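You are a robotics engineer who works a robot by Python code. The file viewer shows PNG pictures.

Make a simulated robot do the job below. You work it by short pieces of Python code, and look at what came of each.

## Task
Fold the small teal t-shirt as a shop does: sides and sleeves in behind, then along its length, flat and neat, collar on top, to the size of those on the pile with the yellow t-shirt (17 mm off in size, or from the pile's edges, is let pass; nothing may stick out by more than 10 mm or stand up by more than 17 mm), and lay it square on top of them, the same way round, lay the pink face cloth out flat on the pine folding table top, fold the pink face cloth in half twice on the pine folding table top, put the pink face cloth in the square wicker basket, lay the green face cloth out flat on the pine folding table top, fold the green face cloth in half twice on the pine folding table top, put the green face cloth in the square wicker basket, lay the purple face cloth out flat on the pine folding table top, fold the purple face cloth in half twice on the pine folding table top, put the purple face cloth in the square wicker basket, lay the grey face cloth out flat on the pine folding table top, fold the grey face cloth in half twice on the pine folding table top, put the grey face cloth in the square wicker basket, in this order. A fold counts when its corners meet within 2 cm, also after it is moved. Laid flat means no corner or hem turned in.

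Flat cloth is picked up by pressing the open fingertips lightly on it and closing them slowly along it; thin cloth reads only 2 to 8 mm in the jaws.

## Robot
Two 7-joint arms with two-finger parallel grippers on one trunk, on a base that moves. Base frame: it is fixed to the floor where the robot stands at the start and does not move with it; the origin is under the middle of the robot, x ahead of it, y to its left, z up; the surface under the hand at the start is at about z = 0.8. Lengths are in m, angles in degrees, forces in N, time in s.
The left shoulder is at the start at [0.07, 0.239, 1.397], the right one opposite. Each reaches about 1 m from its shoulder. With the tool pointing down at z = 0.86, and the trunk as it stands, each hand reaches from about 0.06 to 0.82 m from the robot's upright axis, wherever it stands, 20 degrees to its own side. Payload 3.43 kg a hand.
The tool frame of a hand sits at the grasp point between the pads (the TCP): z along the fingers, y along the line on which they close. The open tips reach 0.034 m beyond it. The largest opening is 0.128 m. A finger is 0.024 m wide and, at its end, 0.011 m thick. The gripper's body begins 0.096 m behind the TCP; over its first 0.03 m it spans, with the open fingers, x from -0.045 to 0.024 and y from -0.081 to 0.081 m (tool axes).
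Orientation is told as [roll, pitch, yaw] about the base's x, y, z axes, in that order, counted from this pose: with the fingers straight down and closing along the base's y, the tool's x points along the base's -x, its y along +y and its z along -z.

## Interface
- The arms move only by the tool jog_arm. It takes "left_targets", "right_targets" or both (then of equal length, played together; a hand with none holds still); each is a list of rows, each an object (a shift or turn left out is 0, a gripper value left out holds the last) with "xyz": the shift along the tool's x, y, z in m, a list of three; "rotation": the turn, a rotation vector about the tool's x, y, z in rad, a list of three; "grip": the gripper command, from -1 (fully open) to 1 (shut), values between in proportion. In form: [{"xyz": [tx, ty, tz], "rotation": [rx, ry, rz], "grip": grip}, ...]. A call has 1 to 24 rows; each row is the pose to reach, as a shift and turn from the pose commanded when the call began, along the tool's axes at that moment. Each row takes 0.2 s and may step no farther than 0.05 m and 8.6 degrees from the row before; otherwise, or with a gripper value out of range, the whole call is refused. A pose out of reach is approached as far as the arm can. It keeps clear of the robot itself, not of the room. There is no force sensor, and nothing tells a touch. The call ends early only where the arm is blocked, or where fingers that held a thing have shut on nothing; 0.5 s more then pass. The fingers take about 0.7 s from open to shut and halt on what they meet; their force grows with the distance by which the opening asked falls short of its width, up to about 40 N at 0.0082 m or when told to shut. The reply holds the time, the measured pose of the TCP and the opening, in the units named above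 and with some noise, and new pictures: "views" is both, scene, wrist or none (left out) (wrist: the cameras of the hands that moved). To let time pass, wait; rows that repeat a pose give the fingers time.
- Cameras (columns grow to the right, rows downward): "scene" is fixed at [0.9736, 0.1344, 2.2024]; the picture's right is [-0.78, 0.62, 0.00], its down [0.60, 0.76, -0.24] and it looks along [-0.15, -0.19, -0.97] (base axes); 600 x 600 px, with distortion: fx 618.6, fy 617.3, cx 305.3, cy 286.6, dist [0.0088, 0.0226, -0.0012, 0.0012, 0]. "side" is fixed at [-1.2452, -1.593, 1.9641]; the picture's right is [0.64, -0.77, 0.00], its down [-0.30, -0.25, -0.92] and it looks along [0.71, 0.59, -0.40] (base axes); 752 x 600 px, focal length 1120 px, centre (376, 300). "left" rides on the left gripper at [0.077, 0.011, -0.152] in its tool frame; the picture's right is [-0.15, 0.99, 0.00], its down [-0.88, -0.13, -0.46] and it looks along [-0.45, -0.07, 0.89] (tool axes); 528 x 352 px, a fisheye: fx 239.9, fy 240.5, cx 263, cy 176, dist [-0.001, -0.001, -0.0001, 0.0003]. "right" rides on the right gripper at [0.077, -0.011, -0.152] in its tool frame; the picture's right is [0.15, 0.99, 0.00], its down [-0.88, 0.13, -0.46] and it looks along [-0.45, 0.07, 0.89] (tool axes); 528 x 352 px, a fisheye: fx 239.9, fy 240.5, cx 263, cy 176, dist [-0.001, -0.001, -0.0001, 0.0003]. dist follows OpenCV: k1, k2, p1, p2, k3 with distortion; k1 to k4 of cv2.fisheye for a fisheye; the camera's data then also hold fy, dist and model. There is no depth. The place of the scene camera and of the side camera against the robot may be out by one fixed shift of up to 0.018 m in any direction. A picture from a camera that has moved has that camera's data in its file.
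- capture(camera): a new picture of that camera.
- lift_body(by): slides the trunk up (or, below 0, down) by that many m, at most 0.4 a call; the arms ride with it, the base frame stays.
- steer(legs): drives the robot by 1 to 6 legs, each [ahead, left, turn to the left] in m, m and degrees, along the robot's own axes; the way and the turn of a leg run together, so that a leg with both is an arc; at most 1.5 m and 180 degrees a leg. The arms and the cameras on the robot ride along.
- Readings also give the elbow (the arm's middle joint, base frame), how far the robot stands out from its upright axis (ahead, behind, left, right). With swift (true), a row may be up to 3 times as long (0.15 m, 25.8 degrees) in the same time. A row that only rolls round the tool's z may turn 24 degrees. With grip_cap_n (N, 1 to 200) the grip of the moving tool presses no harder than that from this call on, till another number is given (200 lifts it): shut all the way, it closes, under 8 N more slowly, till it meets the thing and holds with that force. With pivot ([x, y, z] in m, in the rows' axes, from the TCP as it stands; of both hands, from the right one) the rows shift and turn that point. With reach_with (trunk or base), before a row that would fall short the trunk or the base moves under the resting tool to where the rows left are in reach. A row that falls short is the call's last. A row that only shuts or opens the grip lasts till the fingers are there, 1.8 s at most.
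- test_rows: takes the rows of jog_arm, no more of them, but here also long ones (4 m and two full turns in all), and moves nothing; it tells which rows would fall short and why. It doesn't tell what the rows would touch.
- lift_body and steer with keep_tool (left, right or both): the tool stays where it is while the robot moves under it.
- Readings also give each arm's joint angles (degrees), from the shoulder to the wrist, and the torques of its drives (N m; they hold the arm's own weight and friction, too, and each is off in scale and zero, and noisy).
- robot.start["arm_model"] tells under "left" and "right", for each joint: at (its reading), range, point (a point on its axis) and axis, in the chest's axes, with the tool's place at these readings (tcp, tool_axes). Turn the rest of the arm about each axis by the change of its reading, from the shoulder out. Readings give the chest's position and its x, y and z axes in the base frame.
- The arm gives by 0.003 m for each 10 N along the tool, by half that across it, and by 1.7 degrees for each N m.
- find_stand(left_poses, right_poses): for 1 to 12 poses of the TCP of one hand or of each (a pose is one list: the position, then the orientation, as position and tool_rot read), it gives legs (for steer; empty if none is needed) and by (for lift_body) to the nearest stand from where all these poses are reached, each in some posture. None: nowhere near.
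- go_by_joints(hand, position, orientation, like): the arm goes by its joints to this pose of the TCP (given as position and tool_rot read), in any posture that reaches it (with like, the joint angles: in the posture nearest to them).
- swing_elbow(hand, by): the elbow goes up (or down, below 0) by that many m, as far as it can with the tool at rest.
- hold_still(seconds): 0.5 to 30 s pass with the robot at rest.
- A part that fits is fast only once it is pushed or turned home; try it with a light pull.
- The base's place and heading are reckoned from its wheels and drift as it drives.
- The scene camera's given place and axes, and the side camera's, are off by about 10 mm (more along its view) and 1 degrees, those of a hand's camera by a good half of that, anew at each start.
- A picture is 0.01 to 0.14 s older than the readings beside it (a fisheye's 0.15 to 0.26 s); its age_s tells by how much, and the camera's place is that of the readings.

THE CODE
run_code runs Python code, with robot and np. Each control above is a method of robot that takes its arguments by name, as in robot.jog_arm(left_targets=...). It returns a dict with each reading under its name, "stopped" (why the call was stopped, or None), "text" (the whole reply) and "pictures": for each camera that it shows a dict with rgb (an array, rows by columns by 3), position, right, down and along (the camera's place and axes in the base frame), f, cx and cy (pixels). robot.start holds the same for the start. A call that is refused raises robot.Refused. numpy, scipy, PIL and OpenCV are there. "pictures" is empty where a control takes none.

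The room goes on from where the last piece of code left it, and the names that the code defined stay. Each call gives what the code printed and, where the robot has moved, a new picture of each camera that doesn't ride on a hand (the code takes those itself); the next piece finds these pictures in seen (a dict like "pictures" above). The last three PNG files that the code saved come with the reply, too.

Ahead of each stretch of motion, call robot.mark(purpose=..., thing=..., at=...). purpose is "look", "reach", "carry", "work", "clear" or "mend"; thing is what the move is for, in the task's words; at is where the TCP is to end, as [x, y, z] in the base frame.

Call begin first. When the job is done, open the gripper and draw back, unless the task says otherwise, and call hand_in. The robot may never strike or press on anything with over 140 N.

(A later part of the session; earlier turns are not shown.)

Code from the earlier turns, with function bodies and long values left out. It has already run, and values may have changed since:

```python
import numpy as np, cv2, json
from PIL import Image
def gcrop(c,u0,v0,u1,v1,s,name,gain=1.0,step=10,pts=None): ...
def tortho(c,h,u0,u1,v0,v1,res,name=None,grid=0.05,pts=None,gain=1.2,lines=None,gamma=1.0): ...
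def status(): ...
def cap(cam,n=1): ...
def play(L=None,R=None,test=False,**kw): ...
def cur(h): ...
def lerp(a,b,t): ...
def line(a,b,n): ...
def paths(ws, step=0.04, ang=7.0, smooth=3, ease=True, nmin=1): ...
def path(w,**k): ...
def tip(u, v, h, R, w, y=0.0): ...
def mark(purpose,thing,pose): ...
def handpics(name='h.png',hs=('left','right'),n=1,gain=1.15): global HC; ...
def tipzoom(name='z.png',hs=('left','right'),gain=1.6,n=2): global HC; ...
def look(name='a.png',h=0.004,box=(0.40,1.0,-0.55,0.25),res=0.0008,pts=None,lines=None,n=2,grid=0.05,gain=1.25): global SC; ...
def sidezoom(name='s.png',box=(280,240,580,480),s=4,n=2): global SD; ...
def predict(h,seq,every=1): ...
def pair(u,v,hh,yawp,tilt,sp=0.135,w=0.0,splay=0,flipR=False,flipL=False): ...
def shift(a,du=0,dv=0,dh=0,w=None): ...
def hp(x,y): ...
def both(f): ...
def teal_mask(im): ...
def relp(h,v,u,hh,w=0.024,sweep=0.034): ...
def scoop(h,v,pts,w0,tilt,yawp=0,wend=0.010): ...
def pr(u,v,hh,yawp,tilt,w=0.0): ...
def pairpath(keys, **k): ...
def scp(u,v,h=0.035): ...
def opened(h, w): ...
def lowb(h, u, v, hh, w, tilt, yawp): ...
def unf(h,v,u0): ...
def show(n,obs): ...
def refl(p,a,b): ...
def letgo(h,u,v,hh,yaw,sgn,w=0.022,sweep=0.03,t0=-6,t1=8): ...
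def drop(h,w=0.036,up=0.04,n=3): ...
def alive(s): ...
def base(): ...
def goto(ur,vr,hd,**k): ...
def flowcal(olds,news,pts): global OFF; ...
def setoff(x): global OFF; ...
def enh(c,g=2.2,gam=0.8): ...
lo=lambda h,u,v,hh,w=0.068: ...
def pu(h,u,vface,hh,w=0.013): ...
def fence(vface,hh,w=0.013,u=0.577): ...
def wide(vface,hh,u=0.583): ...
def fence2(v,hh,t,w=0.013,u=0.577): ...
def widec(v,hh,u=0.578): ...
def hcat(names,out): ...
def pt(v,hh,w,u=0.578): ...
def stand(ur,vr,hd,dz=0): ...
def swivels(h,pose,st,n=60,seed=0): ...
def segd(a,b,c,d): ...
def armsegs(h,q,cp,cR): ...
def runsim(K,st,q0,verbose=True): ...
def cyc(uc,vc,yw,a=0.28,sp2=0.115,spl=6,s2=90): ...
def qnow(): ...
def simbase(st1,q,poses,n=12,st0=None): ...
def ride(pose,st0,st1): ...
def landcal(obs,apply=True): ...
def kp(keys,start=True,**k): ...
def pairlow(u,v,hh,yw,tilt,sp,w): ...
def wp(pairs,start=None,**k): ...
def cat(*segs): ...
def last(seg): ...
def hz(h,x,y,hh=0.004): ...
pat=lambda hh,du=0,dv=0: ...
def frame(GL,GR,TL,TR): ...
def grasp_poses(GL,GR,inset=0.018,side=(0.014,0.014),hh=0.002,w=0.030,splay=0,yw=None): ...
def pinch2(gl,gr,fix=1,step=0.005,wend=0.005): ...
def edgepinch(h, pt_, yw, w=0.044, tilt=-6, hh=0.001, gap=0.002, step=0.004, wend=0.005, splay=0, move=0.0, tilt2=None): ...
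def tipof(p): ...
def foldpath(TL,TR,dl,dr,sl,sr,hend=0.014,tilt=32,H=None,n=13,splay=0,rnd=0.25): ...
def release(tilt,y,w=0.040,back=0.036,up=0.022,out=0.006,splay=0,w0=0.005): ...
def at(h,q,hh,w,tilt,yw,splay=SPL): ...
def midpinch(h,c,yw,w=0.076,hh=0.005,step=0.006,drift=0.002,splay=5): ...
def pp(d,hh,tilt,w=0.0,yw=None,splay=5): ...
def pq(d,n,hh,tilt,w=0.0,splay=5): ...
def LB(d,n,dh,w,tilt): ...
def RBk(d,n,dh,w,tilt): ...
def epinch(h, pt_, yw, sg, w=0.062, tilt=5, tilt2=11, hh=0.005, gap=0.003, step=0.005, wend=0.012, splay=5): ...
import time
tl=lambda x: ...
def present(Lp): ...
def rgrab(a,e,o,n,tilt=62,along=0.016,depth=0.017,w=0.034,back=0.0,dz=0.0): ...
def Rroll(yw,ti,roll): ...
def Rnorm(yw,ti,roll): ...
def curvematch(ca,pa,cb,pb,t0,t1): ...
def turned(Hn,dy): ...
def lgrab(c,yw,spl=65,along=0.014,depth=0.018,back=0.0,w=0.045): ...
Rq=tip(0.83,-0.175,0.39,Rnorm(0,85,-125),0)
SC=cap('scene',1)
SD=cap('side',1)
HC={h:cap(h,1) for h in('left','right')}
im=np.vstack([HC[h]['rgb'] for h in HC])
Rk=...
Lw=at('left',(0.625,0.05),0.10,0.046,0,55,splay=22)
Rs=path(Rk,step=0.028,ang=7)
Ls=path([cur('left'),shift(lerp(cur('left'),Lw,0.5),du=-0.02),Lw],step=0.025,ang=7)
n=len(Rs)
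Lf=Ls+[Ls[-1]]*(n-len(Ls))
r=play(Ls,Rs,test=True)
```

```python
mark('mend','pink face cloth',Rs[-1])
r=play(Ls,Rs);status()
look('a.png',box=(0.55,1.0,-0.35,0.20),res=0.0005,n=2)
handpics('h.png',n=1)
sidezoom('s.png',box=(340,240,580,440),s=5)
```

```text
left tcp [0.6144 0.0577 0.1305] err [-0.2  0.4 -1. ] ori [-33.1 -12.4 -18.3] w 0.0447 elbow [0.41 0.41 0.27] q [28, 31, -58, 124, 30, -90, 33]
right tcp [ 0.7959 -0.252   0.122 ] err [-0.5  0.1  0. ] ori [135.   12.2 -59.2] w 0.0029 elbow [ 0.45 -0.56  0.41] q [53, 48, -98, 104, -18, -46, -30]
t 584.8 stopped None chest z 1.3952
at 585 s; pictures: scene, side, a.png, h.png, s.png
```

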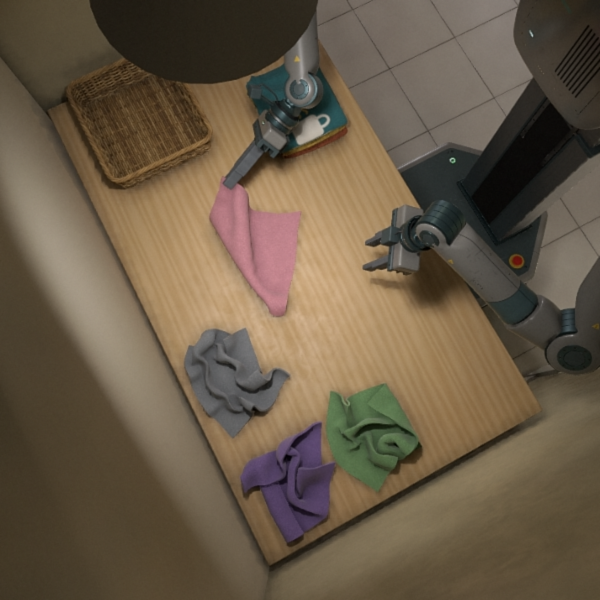

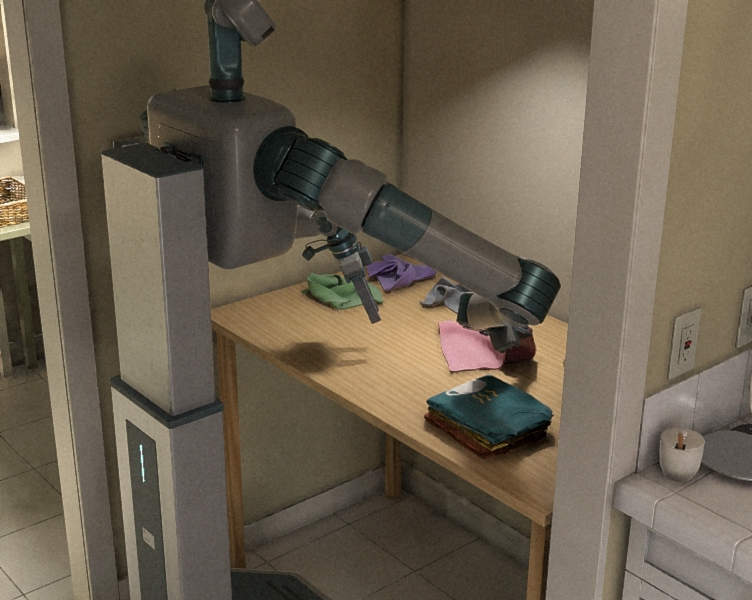

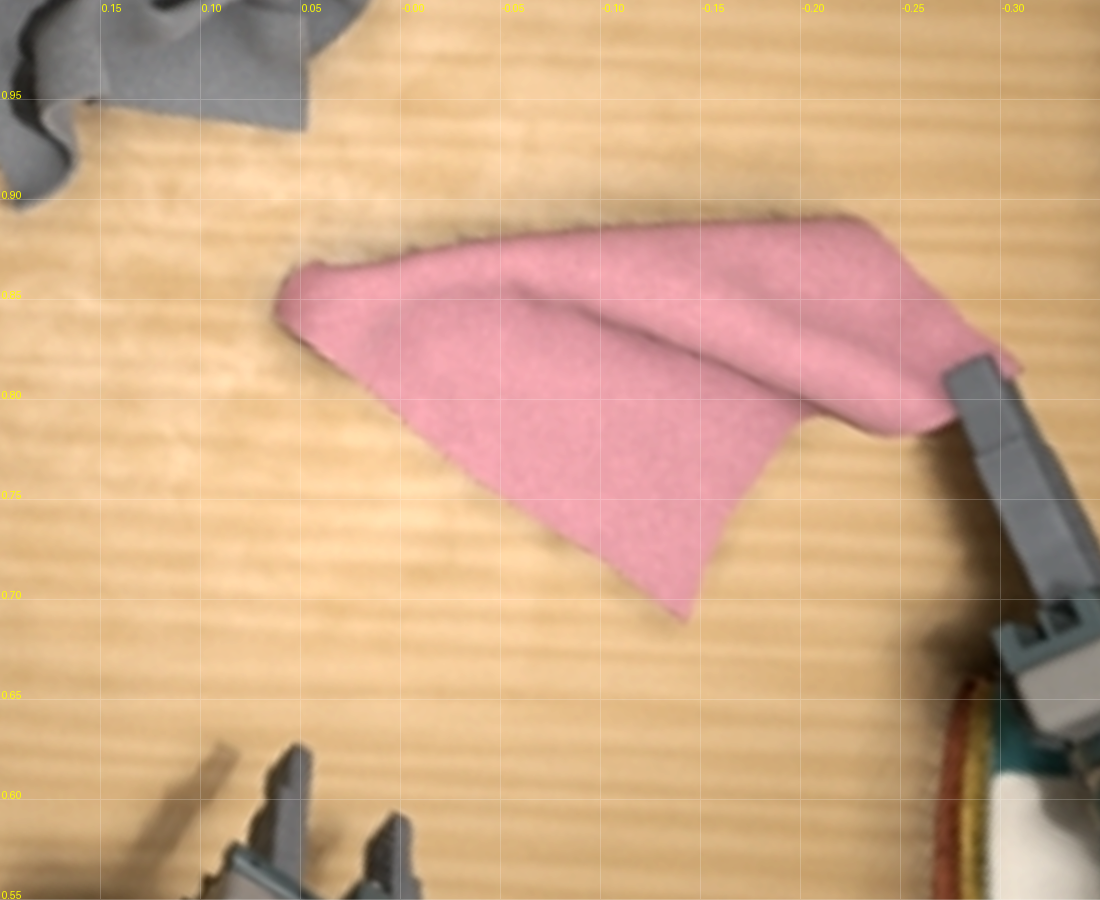

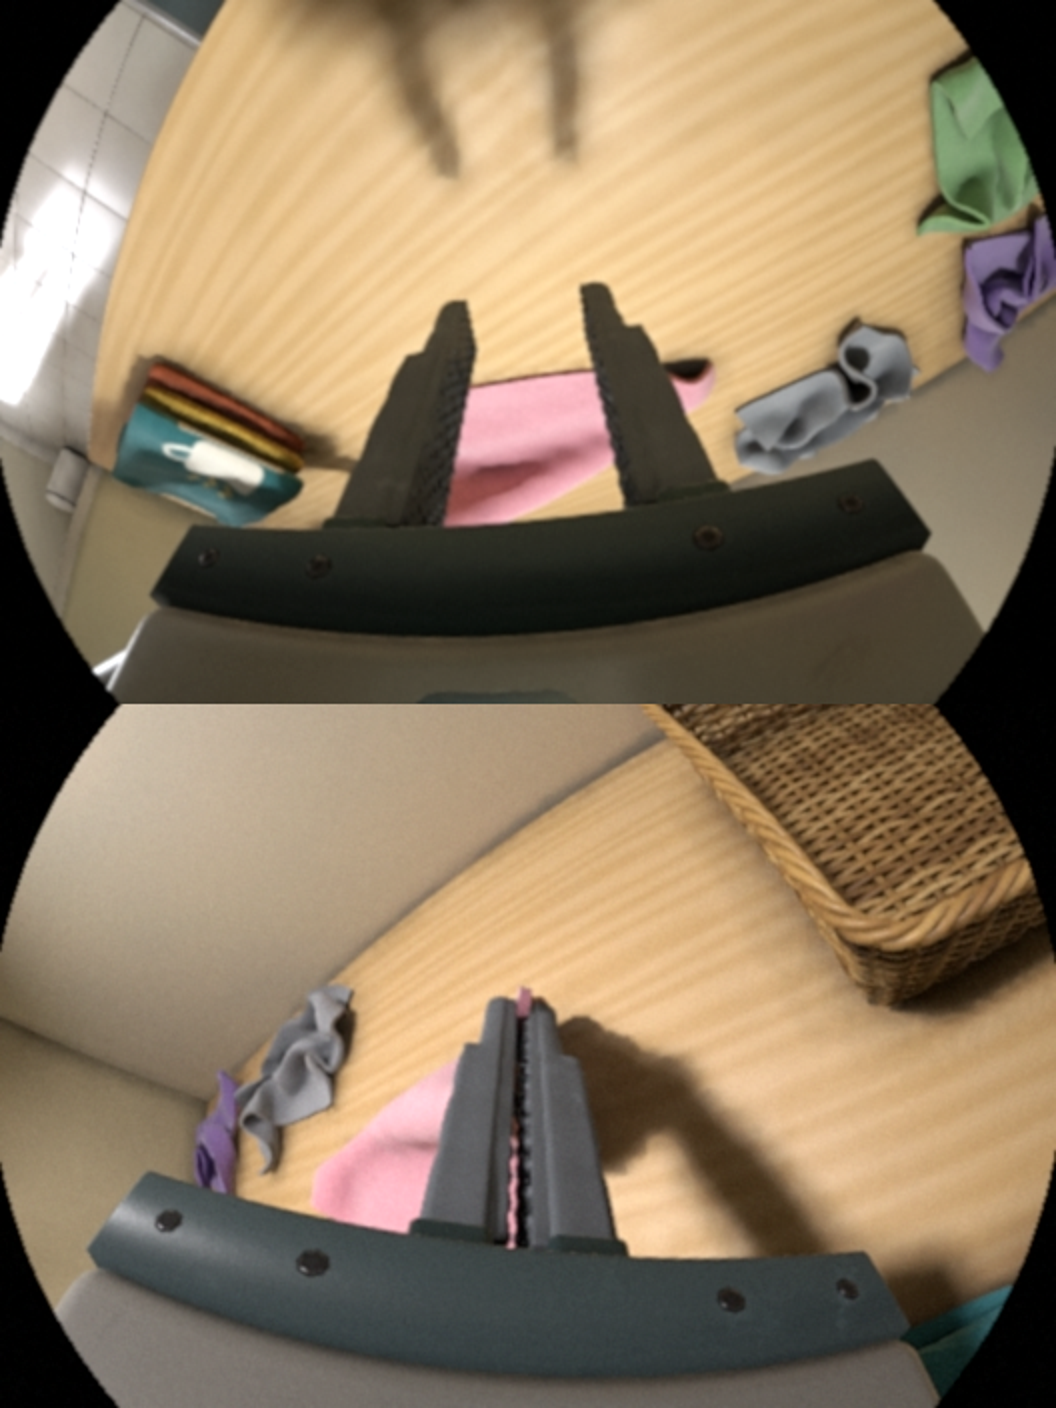

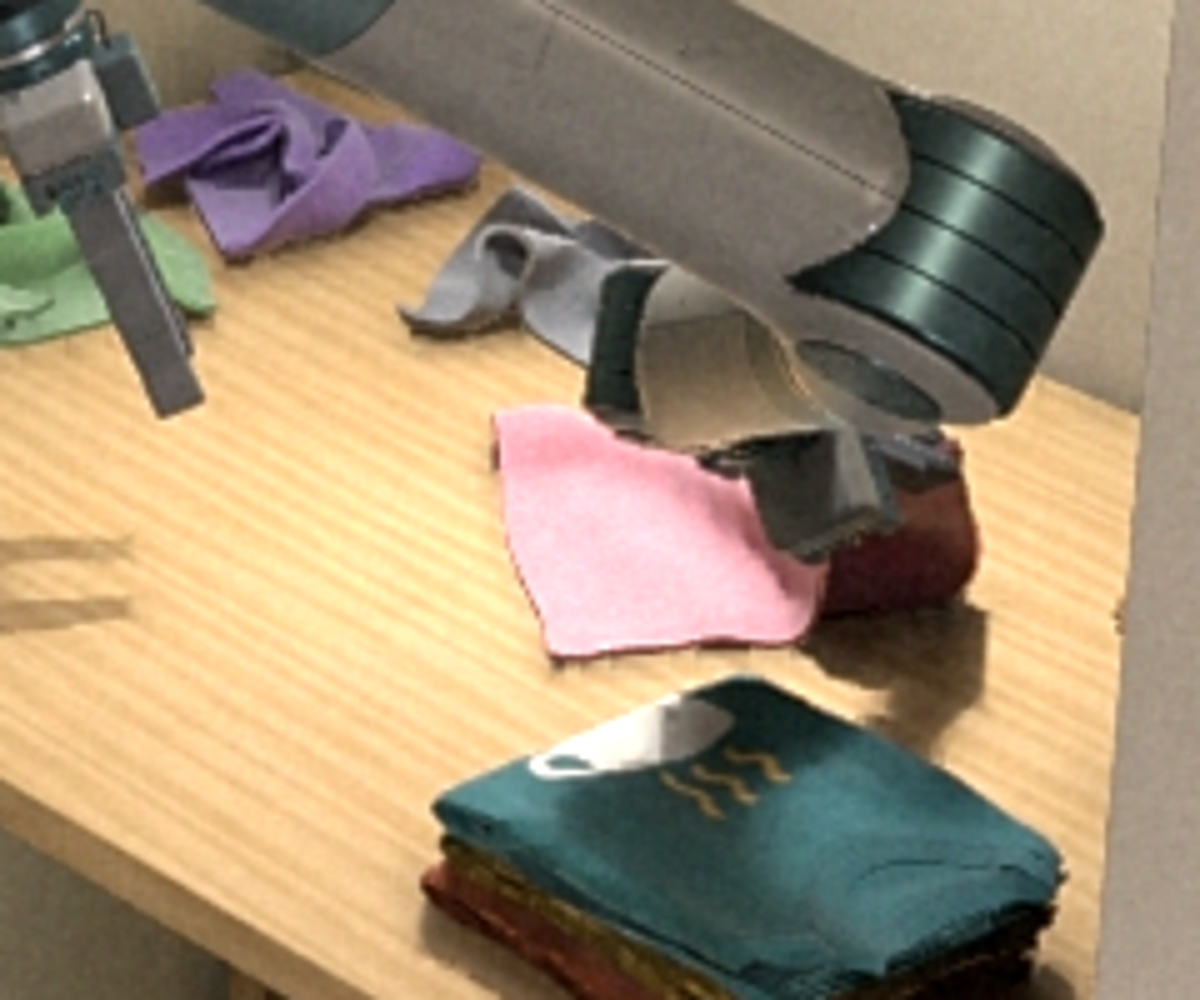

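```python
c1=np.array([0.688,-0.142]);ed=np.array([np.cos(np.radians(-20)),np.sin(np.radians(-20))])
ywp=63
def lpinch(pt,yw,h='left',sg=-1,w=0.044,hh=0.001,splay=0): return epinch(h,pt,yw,sg,w=w,tilt=5,tilt2=8,hh=hh+0.0035,gap=0.002,step=0.004,wend=0.005,splay=splay)
st0,rows0,pin0=edgepinch('left',(0.7,-0.14),0,w=0.044,tilt=-5,hh=0.001,tilt2=-8)
st1,ga1,sh1,pin1=epinch('left',(0.7,-0.14),0,1,w=0.044,tilt=5,tilt2=8,hh=0.001,gap=0.002,step=0.004,wend=0.005,splay=0)
print(tipof(st0),tipof(st1),tipof(rows0[-1]),tipof(sh1[-1]),len(rows0),len(ga1+sh1))
def lpinch(h,pt,yw,sg,w=0.044,hh=0.001,splay=0,gap=0.002): 
    st,ga,sh,pin=epinch(h,pt,yw,sg,w=w,tilt=5,tilt2=8,hh=hh,gap=gap,step=0.004,wend=0.005,splay=splay);return st,ga+sh,pin
st,rows,pin=lpinch('left',c1+ed*0.018,ywp,-1)
hov=shift(st,dh=0.035)
Rq=at('right',(0.825,-0.24),0.105,0.0,18,48,splay=20)
L,R=paths([[cur('left'),shift(lerp(cur('left'),hov,0.6),dh=0.005),hov],[cur('right'),lerp(cur('right'),Rq,0.8),Rq]],step=0.03,ang=7)
print(len(L));predict('left',L);predict('right',R);n=len(L)
q=runsim([(str(i),(L[i],R[i])) for i in list(range(0,n,3))+[n-1]]+[('pin',(st,Rq))],base(),qnow())
```

```text
[ 0.67991628 -0.14       -0.00091743] [ 0.67991628 -0.14       -0.00091743] [ 6.60475670e-01 -1.40000000e-01  6.52067248e-04] [ 6.60475670e-01 -1.40000000e-01  6.52067248e-04] 9 10
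11
left elbow v range 0.13 0.4 h min 0.26 end [0.51 0.13 0.31] q [45, -7, -63, 65, 32, -96, 32] res 0.0
right elbow v range -0.56 -0.47 h min 0.42 end [ 0.57 -0.47  0.52] q [80, 33, -117, 62, 130, -52, -131] res 0.0001
0      | l el [0.41 0.4  0.27] q [29, 29, -59, 121, 30, -90, 33]  | r el [ 0.46 -0.56  0.42] q [55, 48, -99, 103, -12, -43, -32]  gap 0.287
3      | l el [0.45 0.33 0.26] q [34, 20, -61, 111, 31, -95, 34]  | r el [ 0.51 -0.55  0.5 ] q [75, 46, -116, 98, 28, -28, -47]  gap 0.247
6      | l el [0.48 0.26 0.27] q [38, 10, -62, 97, 31, -98, 34]  | r el [ 0.56 -0.5   0.56] q [88, 37, -131, 83, 110, -22, -110]  gap 0.208
9      | l el [0.51 0.15 0.3 ] q [44, -5, -63, 70, 32, -97, 32]  | r el [ 0.57 -0.48  0.52] q [81, 34, -117, 65, 128, -49, -129]  gap 0.135
10     | l el [0.51 0.13 0.31] q [45, -8, -63, 64, 32, -96, 32]  | r el [ 0.57 -0.47  0.52] q [80, 33, -117, 62, 130, -52, -131]  gap 0.120
pin    | l el [0.5  0.12 0.31] q [44, -9, -64, 58, 31, -90, 30]  | r el [ 0.57 -0.47  0.52] q [80, 33, -117, 62, 130, -52, -131]  gap 0.116
at 585 s; pictures: none, as the robot has not moved
```

```python
mark('reach','pink face cloth',st)
r=play(L,R);status()
handpics('h.png',n=2)
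tortho(HC['left'],0.004,0.64,0.80,-0.22,-0.05,0.00018,'a.png',grid=0.01,pts=[c1,pin,c1+ed*0.018],gain=1.2)
```

```text
left tcp [ 0.7125 -0.1323  0.0673] err [-0.2  0.6 -0.7] ori [-27.2   4.2  -2.3] w 0.0447 elbow [0.51 0.13 0.3 ] q [44, -7, -63, 67, 31, -97, 32]
right tcp [ 0.8264 -0.2553  0.1354] err [-0.7 -0.2  0. ] ori [142.   26.1   3.6] w 0.0029 elbow [ 0.54 -0.49  0.45] q [66, 36, -84, 65, 102, -66, -120]
t 589.4 stopped None chest z 1.3944
at 590 s; pictures: scene, side, h.png, a.png
```

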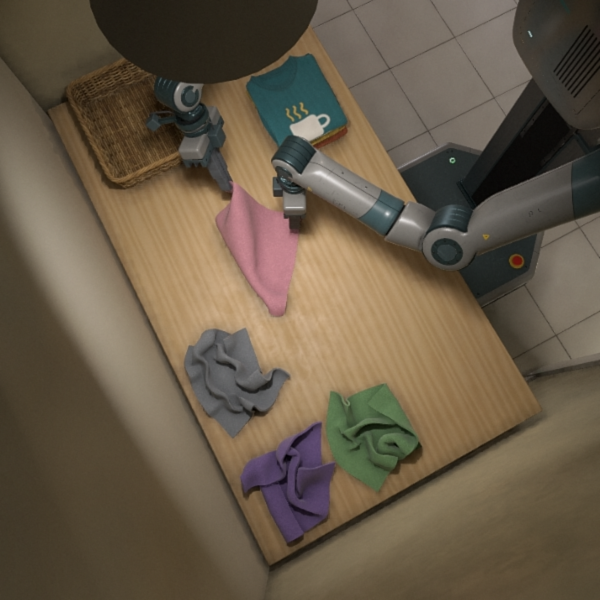

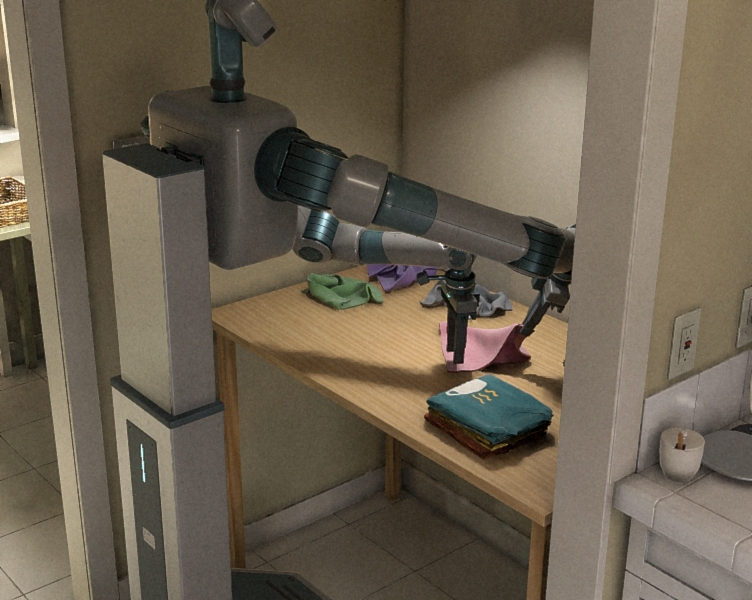

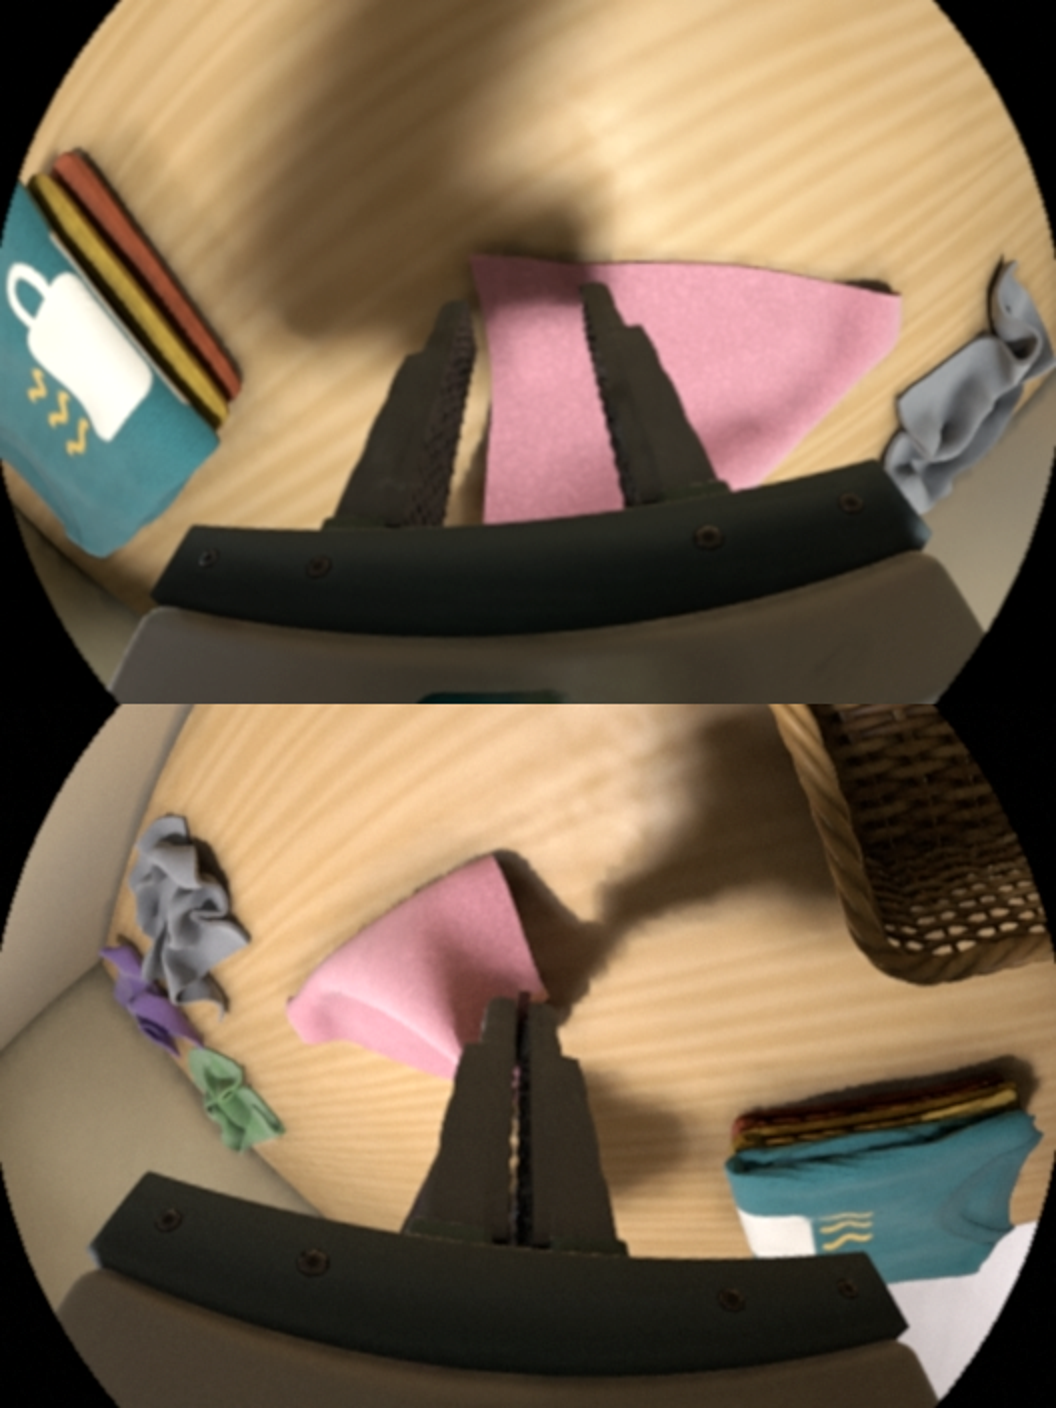

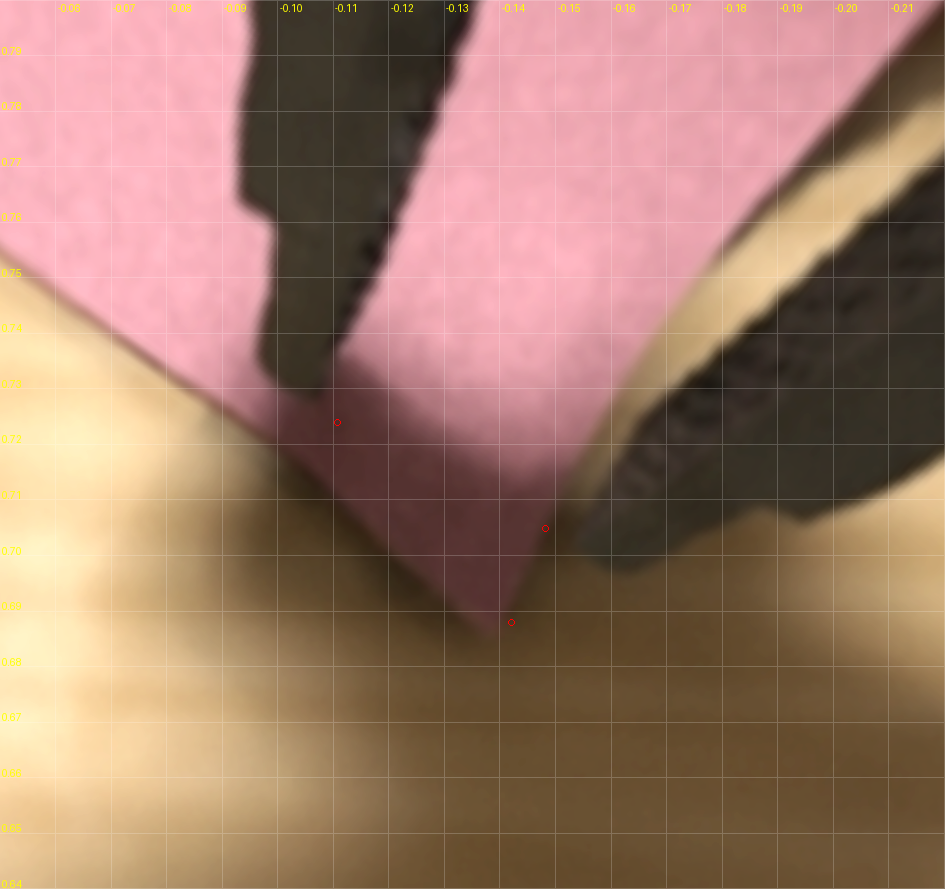

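```python
st,rows,pin=lpinch('left',np.array([0.7055,-0.1478]),60,-1)
dn=path([cur('left'),shift(st,dh=0.012),st],step=0.012)
up=[shift(rows[-1],dh=0.003),shift(rows[-1],dh=0.012),shift(rows[-1],du=0.003,dv=0.003,dh=0.03)]
mark('reach','pink face cloth',rows[-1])
r=play(dn+rows+up,None);status()
tipzoom('z.png')
```

```text
left tcp [ 0.7263 -0.1143  0.0638] err [ 0.4  0.4 -0.5] ori [-30.4   6.6  -4.2] w 0.0049 elbow [0.52 0.14 0.31] q [45, -6, -65, 66, 31, -96, 30]
right tcp [ 0.8267 -0.2553  0.135 ] err [-0.4 -0.1 -0.4] ori [142.   26.2   3.7] w 0.0029 elbow [ 0.54 -0.49  0.45] q [66, 36, -84, 65, 102, -66, -121]
t 593.5 stopped None chest z 1.3954
at 593 s; pictures: scene, side, z.png
```

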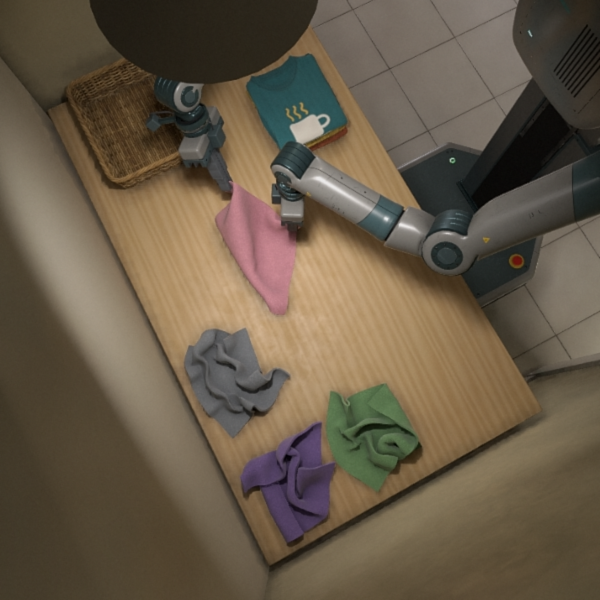

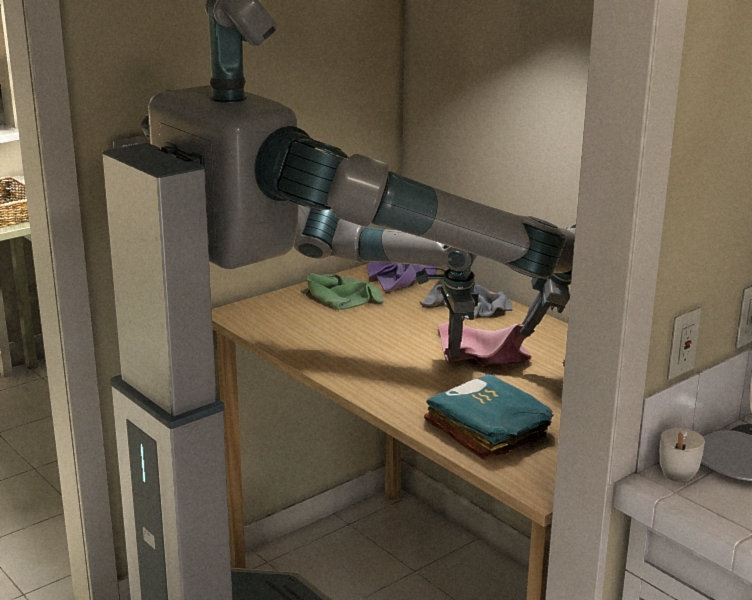

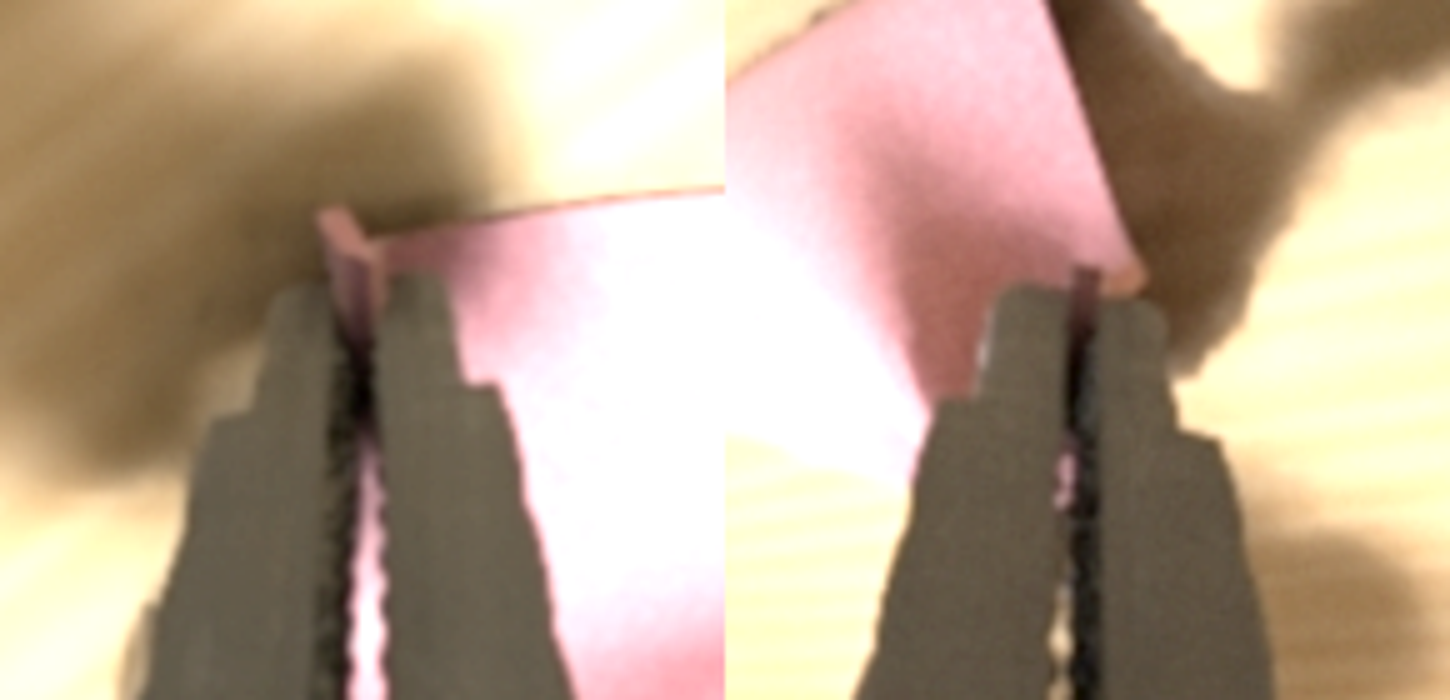

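```python
def pr(u,v,hh,yw,ti,sp,spl,dd=0.0,slope=90):
    # pair with the left hold dd further down the cloth than the right one; slope: the cloth's angle to the table
    L,R=pair(u,v,hh,yw,ti,sp,0.0,spl);a=np.radians(slope);e=np.array([np.cos(np.radians(yw)),np.sin(np.radians(yw))])*np.cos(a)*dd/2;z=np.sin(a)*dd/2
    return shift(L,e[0],e[1],-z),shift(R,-e[0],-e[1],z)
K=[pr(0.78,-0.15,0.15,42,5,0.20,14,0.05),pr(0.82,-0.09,0.28,15,0,0.22,22,0.025),pr(0.865,-0.06,0.315,0,-5,0.230,24,0.022)]
L,R=wp(K,step=0.035,ang=6)
print(len(L));predict('left',L);predict('right',R)
print([round(float(np.linalg.norm(tipof(a)-tipof(b))),3) for a,b in zip(L,R)])
mark('mend','pink face cloth',L[-1])
r=play(L,R);status();time.sleep(1.0)
handpics('h.png',n=1)
sidezoom('s.png',box=(380,170,580,400),s=5,n=1)
```

```text
13
left elbow v range 0.15 0.35 h min 0.3 end [0.6  0.32 0.46] q [68, 18, -50, 65, 78, -98, -50] res 0.0001
right elbow v range -0.48 -0.45 h min 0.46 end [ 0.59 -0.45  0.57] q [86, 30, -86, 66, 108, -81, -55] res 0.0001
[0.181, 0.187, 0.194, 0.199, 0.202, 0.204, 0.207, 0.21, 0.214, 0.219, 0.223, 0.228, 0.231]
left tcp [0.8672 0.0668 0.3361] err [-0.5 -2.1  1.2] ori [-90.1 -24.6   4.8] w 0.0049 elbow [0.6  0.33 0.46] q [67, 19, -48, 68, 78, -98, -49]
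right tcp [ 0.8673 -0.1854  0.3574] err [-0.4  3.4  0.5] ori [90.4 24.2  5.4] w 0.0029 elbow [ 0.59 -0.46  0.58] q [86, 31, -87, 68, 109, -80, -55]
t 596.6 stopped None chest z 1.3954
at 600 s; pictures: scene, side, h.png, s.png
```

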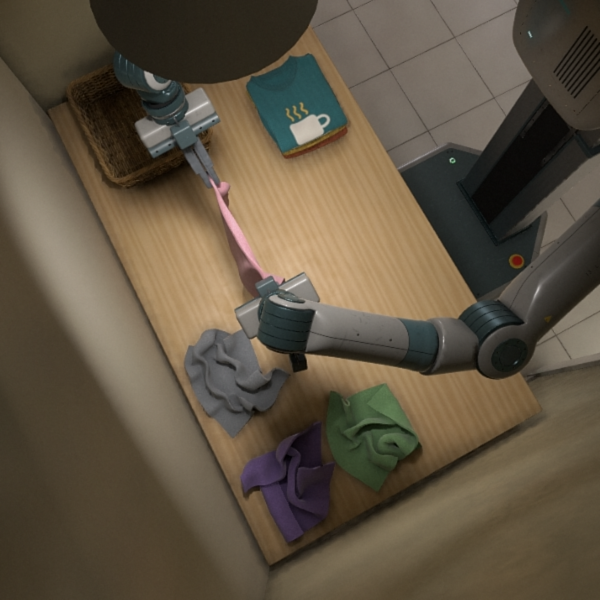

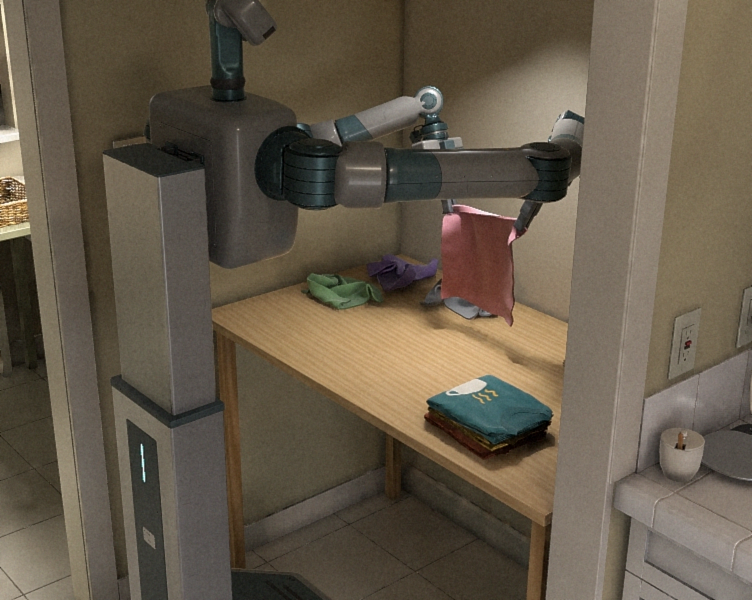

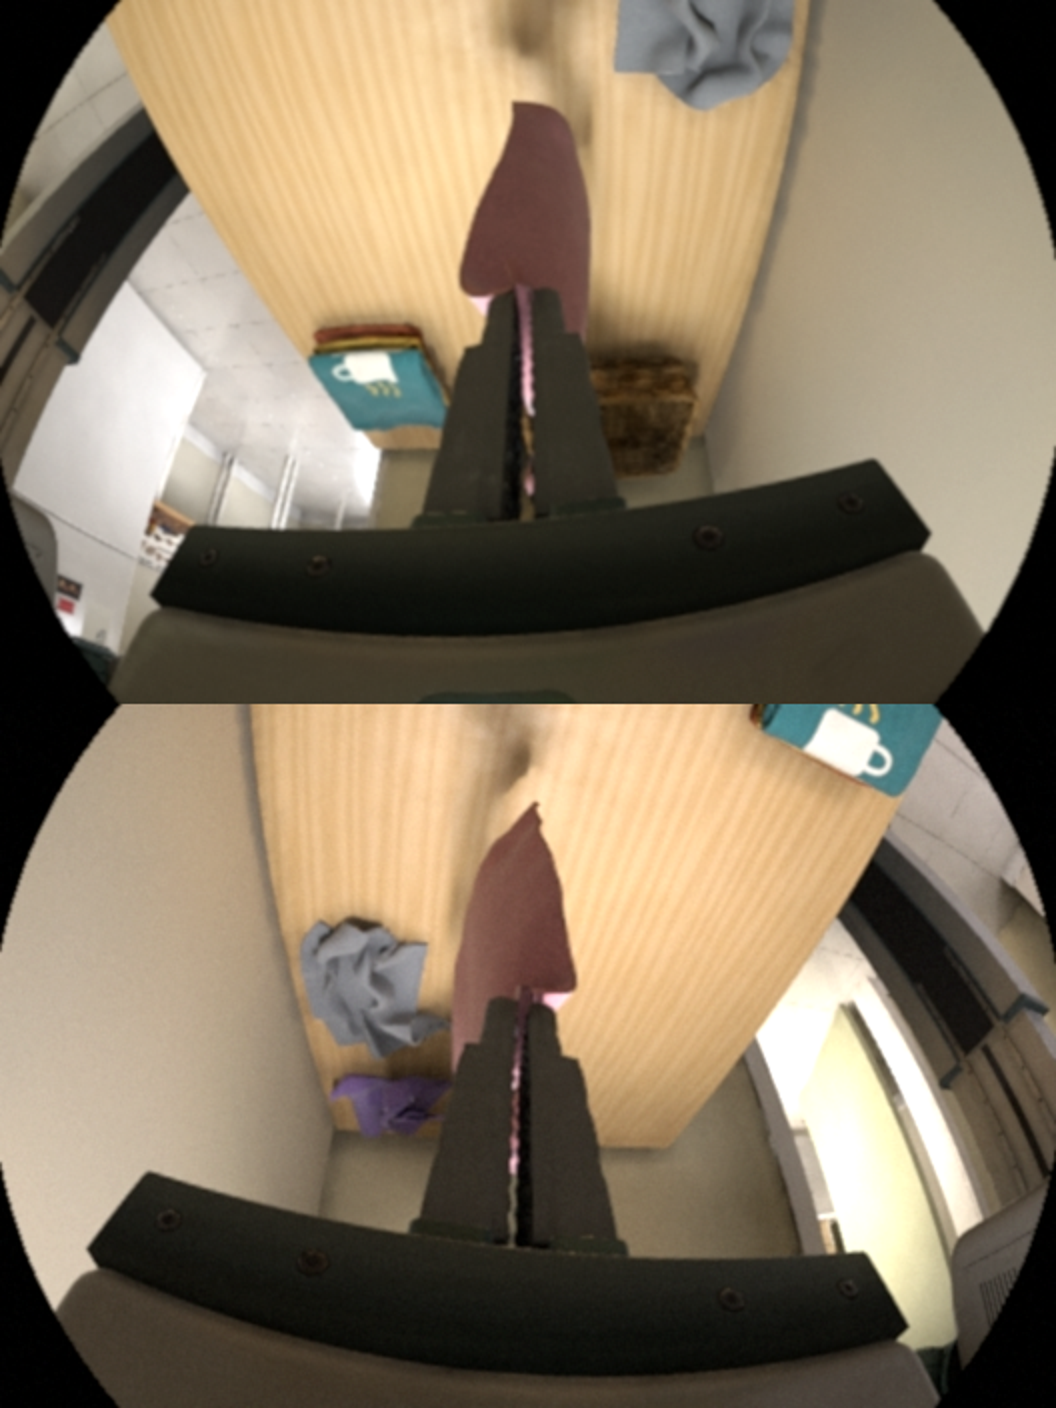

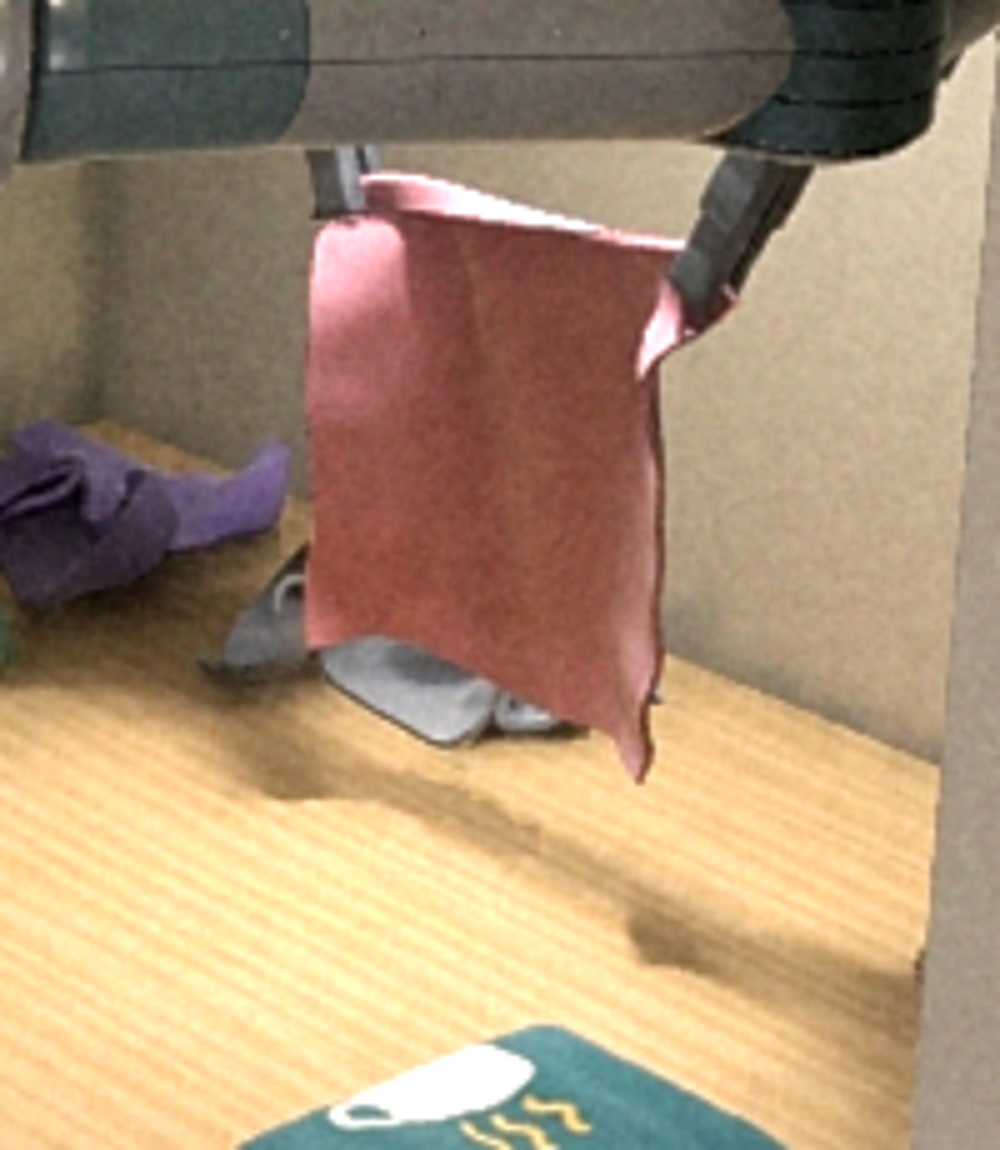

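```python
K=[pr(0.872,-0.06,0.292,0,14,0.229,8,0.016)]
L,R=wp(K,step=0.02,ang=5)
print(len(L));predict('left',L);predict('right',R)
r=play(L,R,test=True)
if 'every row is in reach' in r['text']:
    mark('work','pink face cloth',L[-1])
    r=play(L,R);status();time.sleep(1.0)
    handpics('h.png',n=1)
    sidezoom('s.png',box=(380,170,580,400),s=5,n=1)
```

```text
6
left elbow v range 0.33 0.34 h min 0.45 end [0.59 0.34 0.45] q [66, 20, -58, 85, 58, -94, -38] res 0.0
right elbow v range -0.47 -0.46 h min 0.58 end [ 0.59 -0.47  0.6 ] q [90, 32, -96, 87, 83, -69, -35] res 0.0
test 6 rows: every row is in reach
left tcp [0.8644 0.059  0.3171] err [ 0.5 -0.2  0.4] ori [-90.   -8.5 -13.9] w 0.0049 elbow [0.59 0.34 0.45] q [66, 21, -58, 86, 58, -95, -38]
right tcp [ 0.8635 -0.1778  0.3332] err [-0.3  1.4  0.5] ori [ 89.8   8.2 -13.7] w 0.0029 elbow [ 0.59 -0.47  0.6 ] q [91, 33, -97, 88, 84, -69, -34]
t 603.4 stopped None chest z 1.3947
at 604 s; pictures: scene, side, h.png, s.png
```

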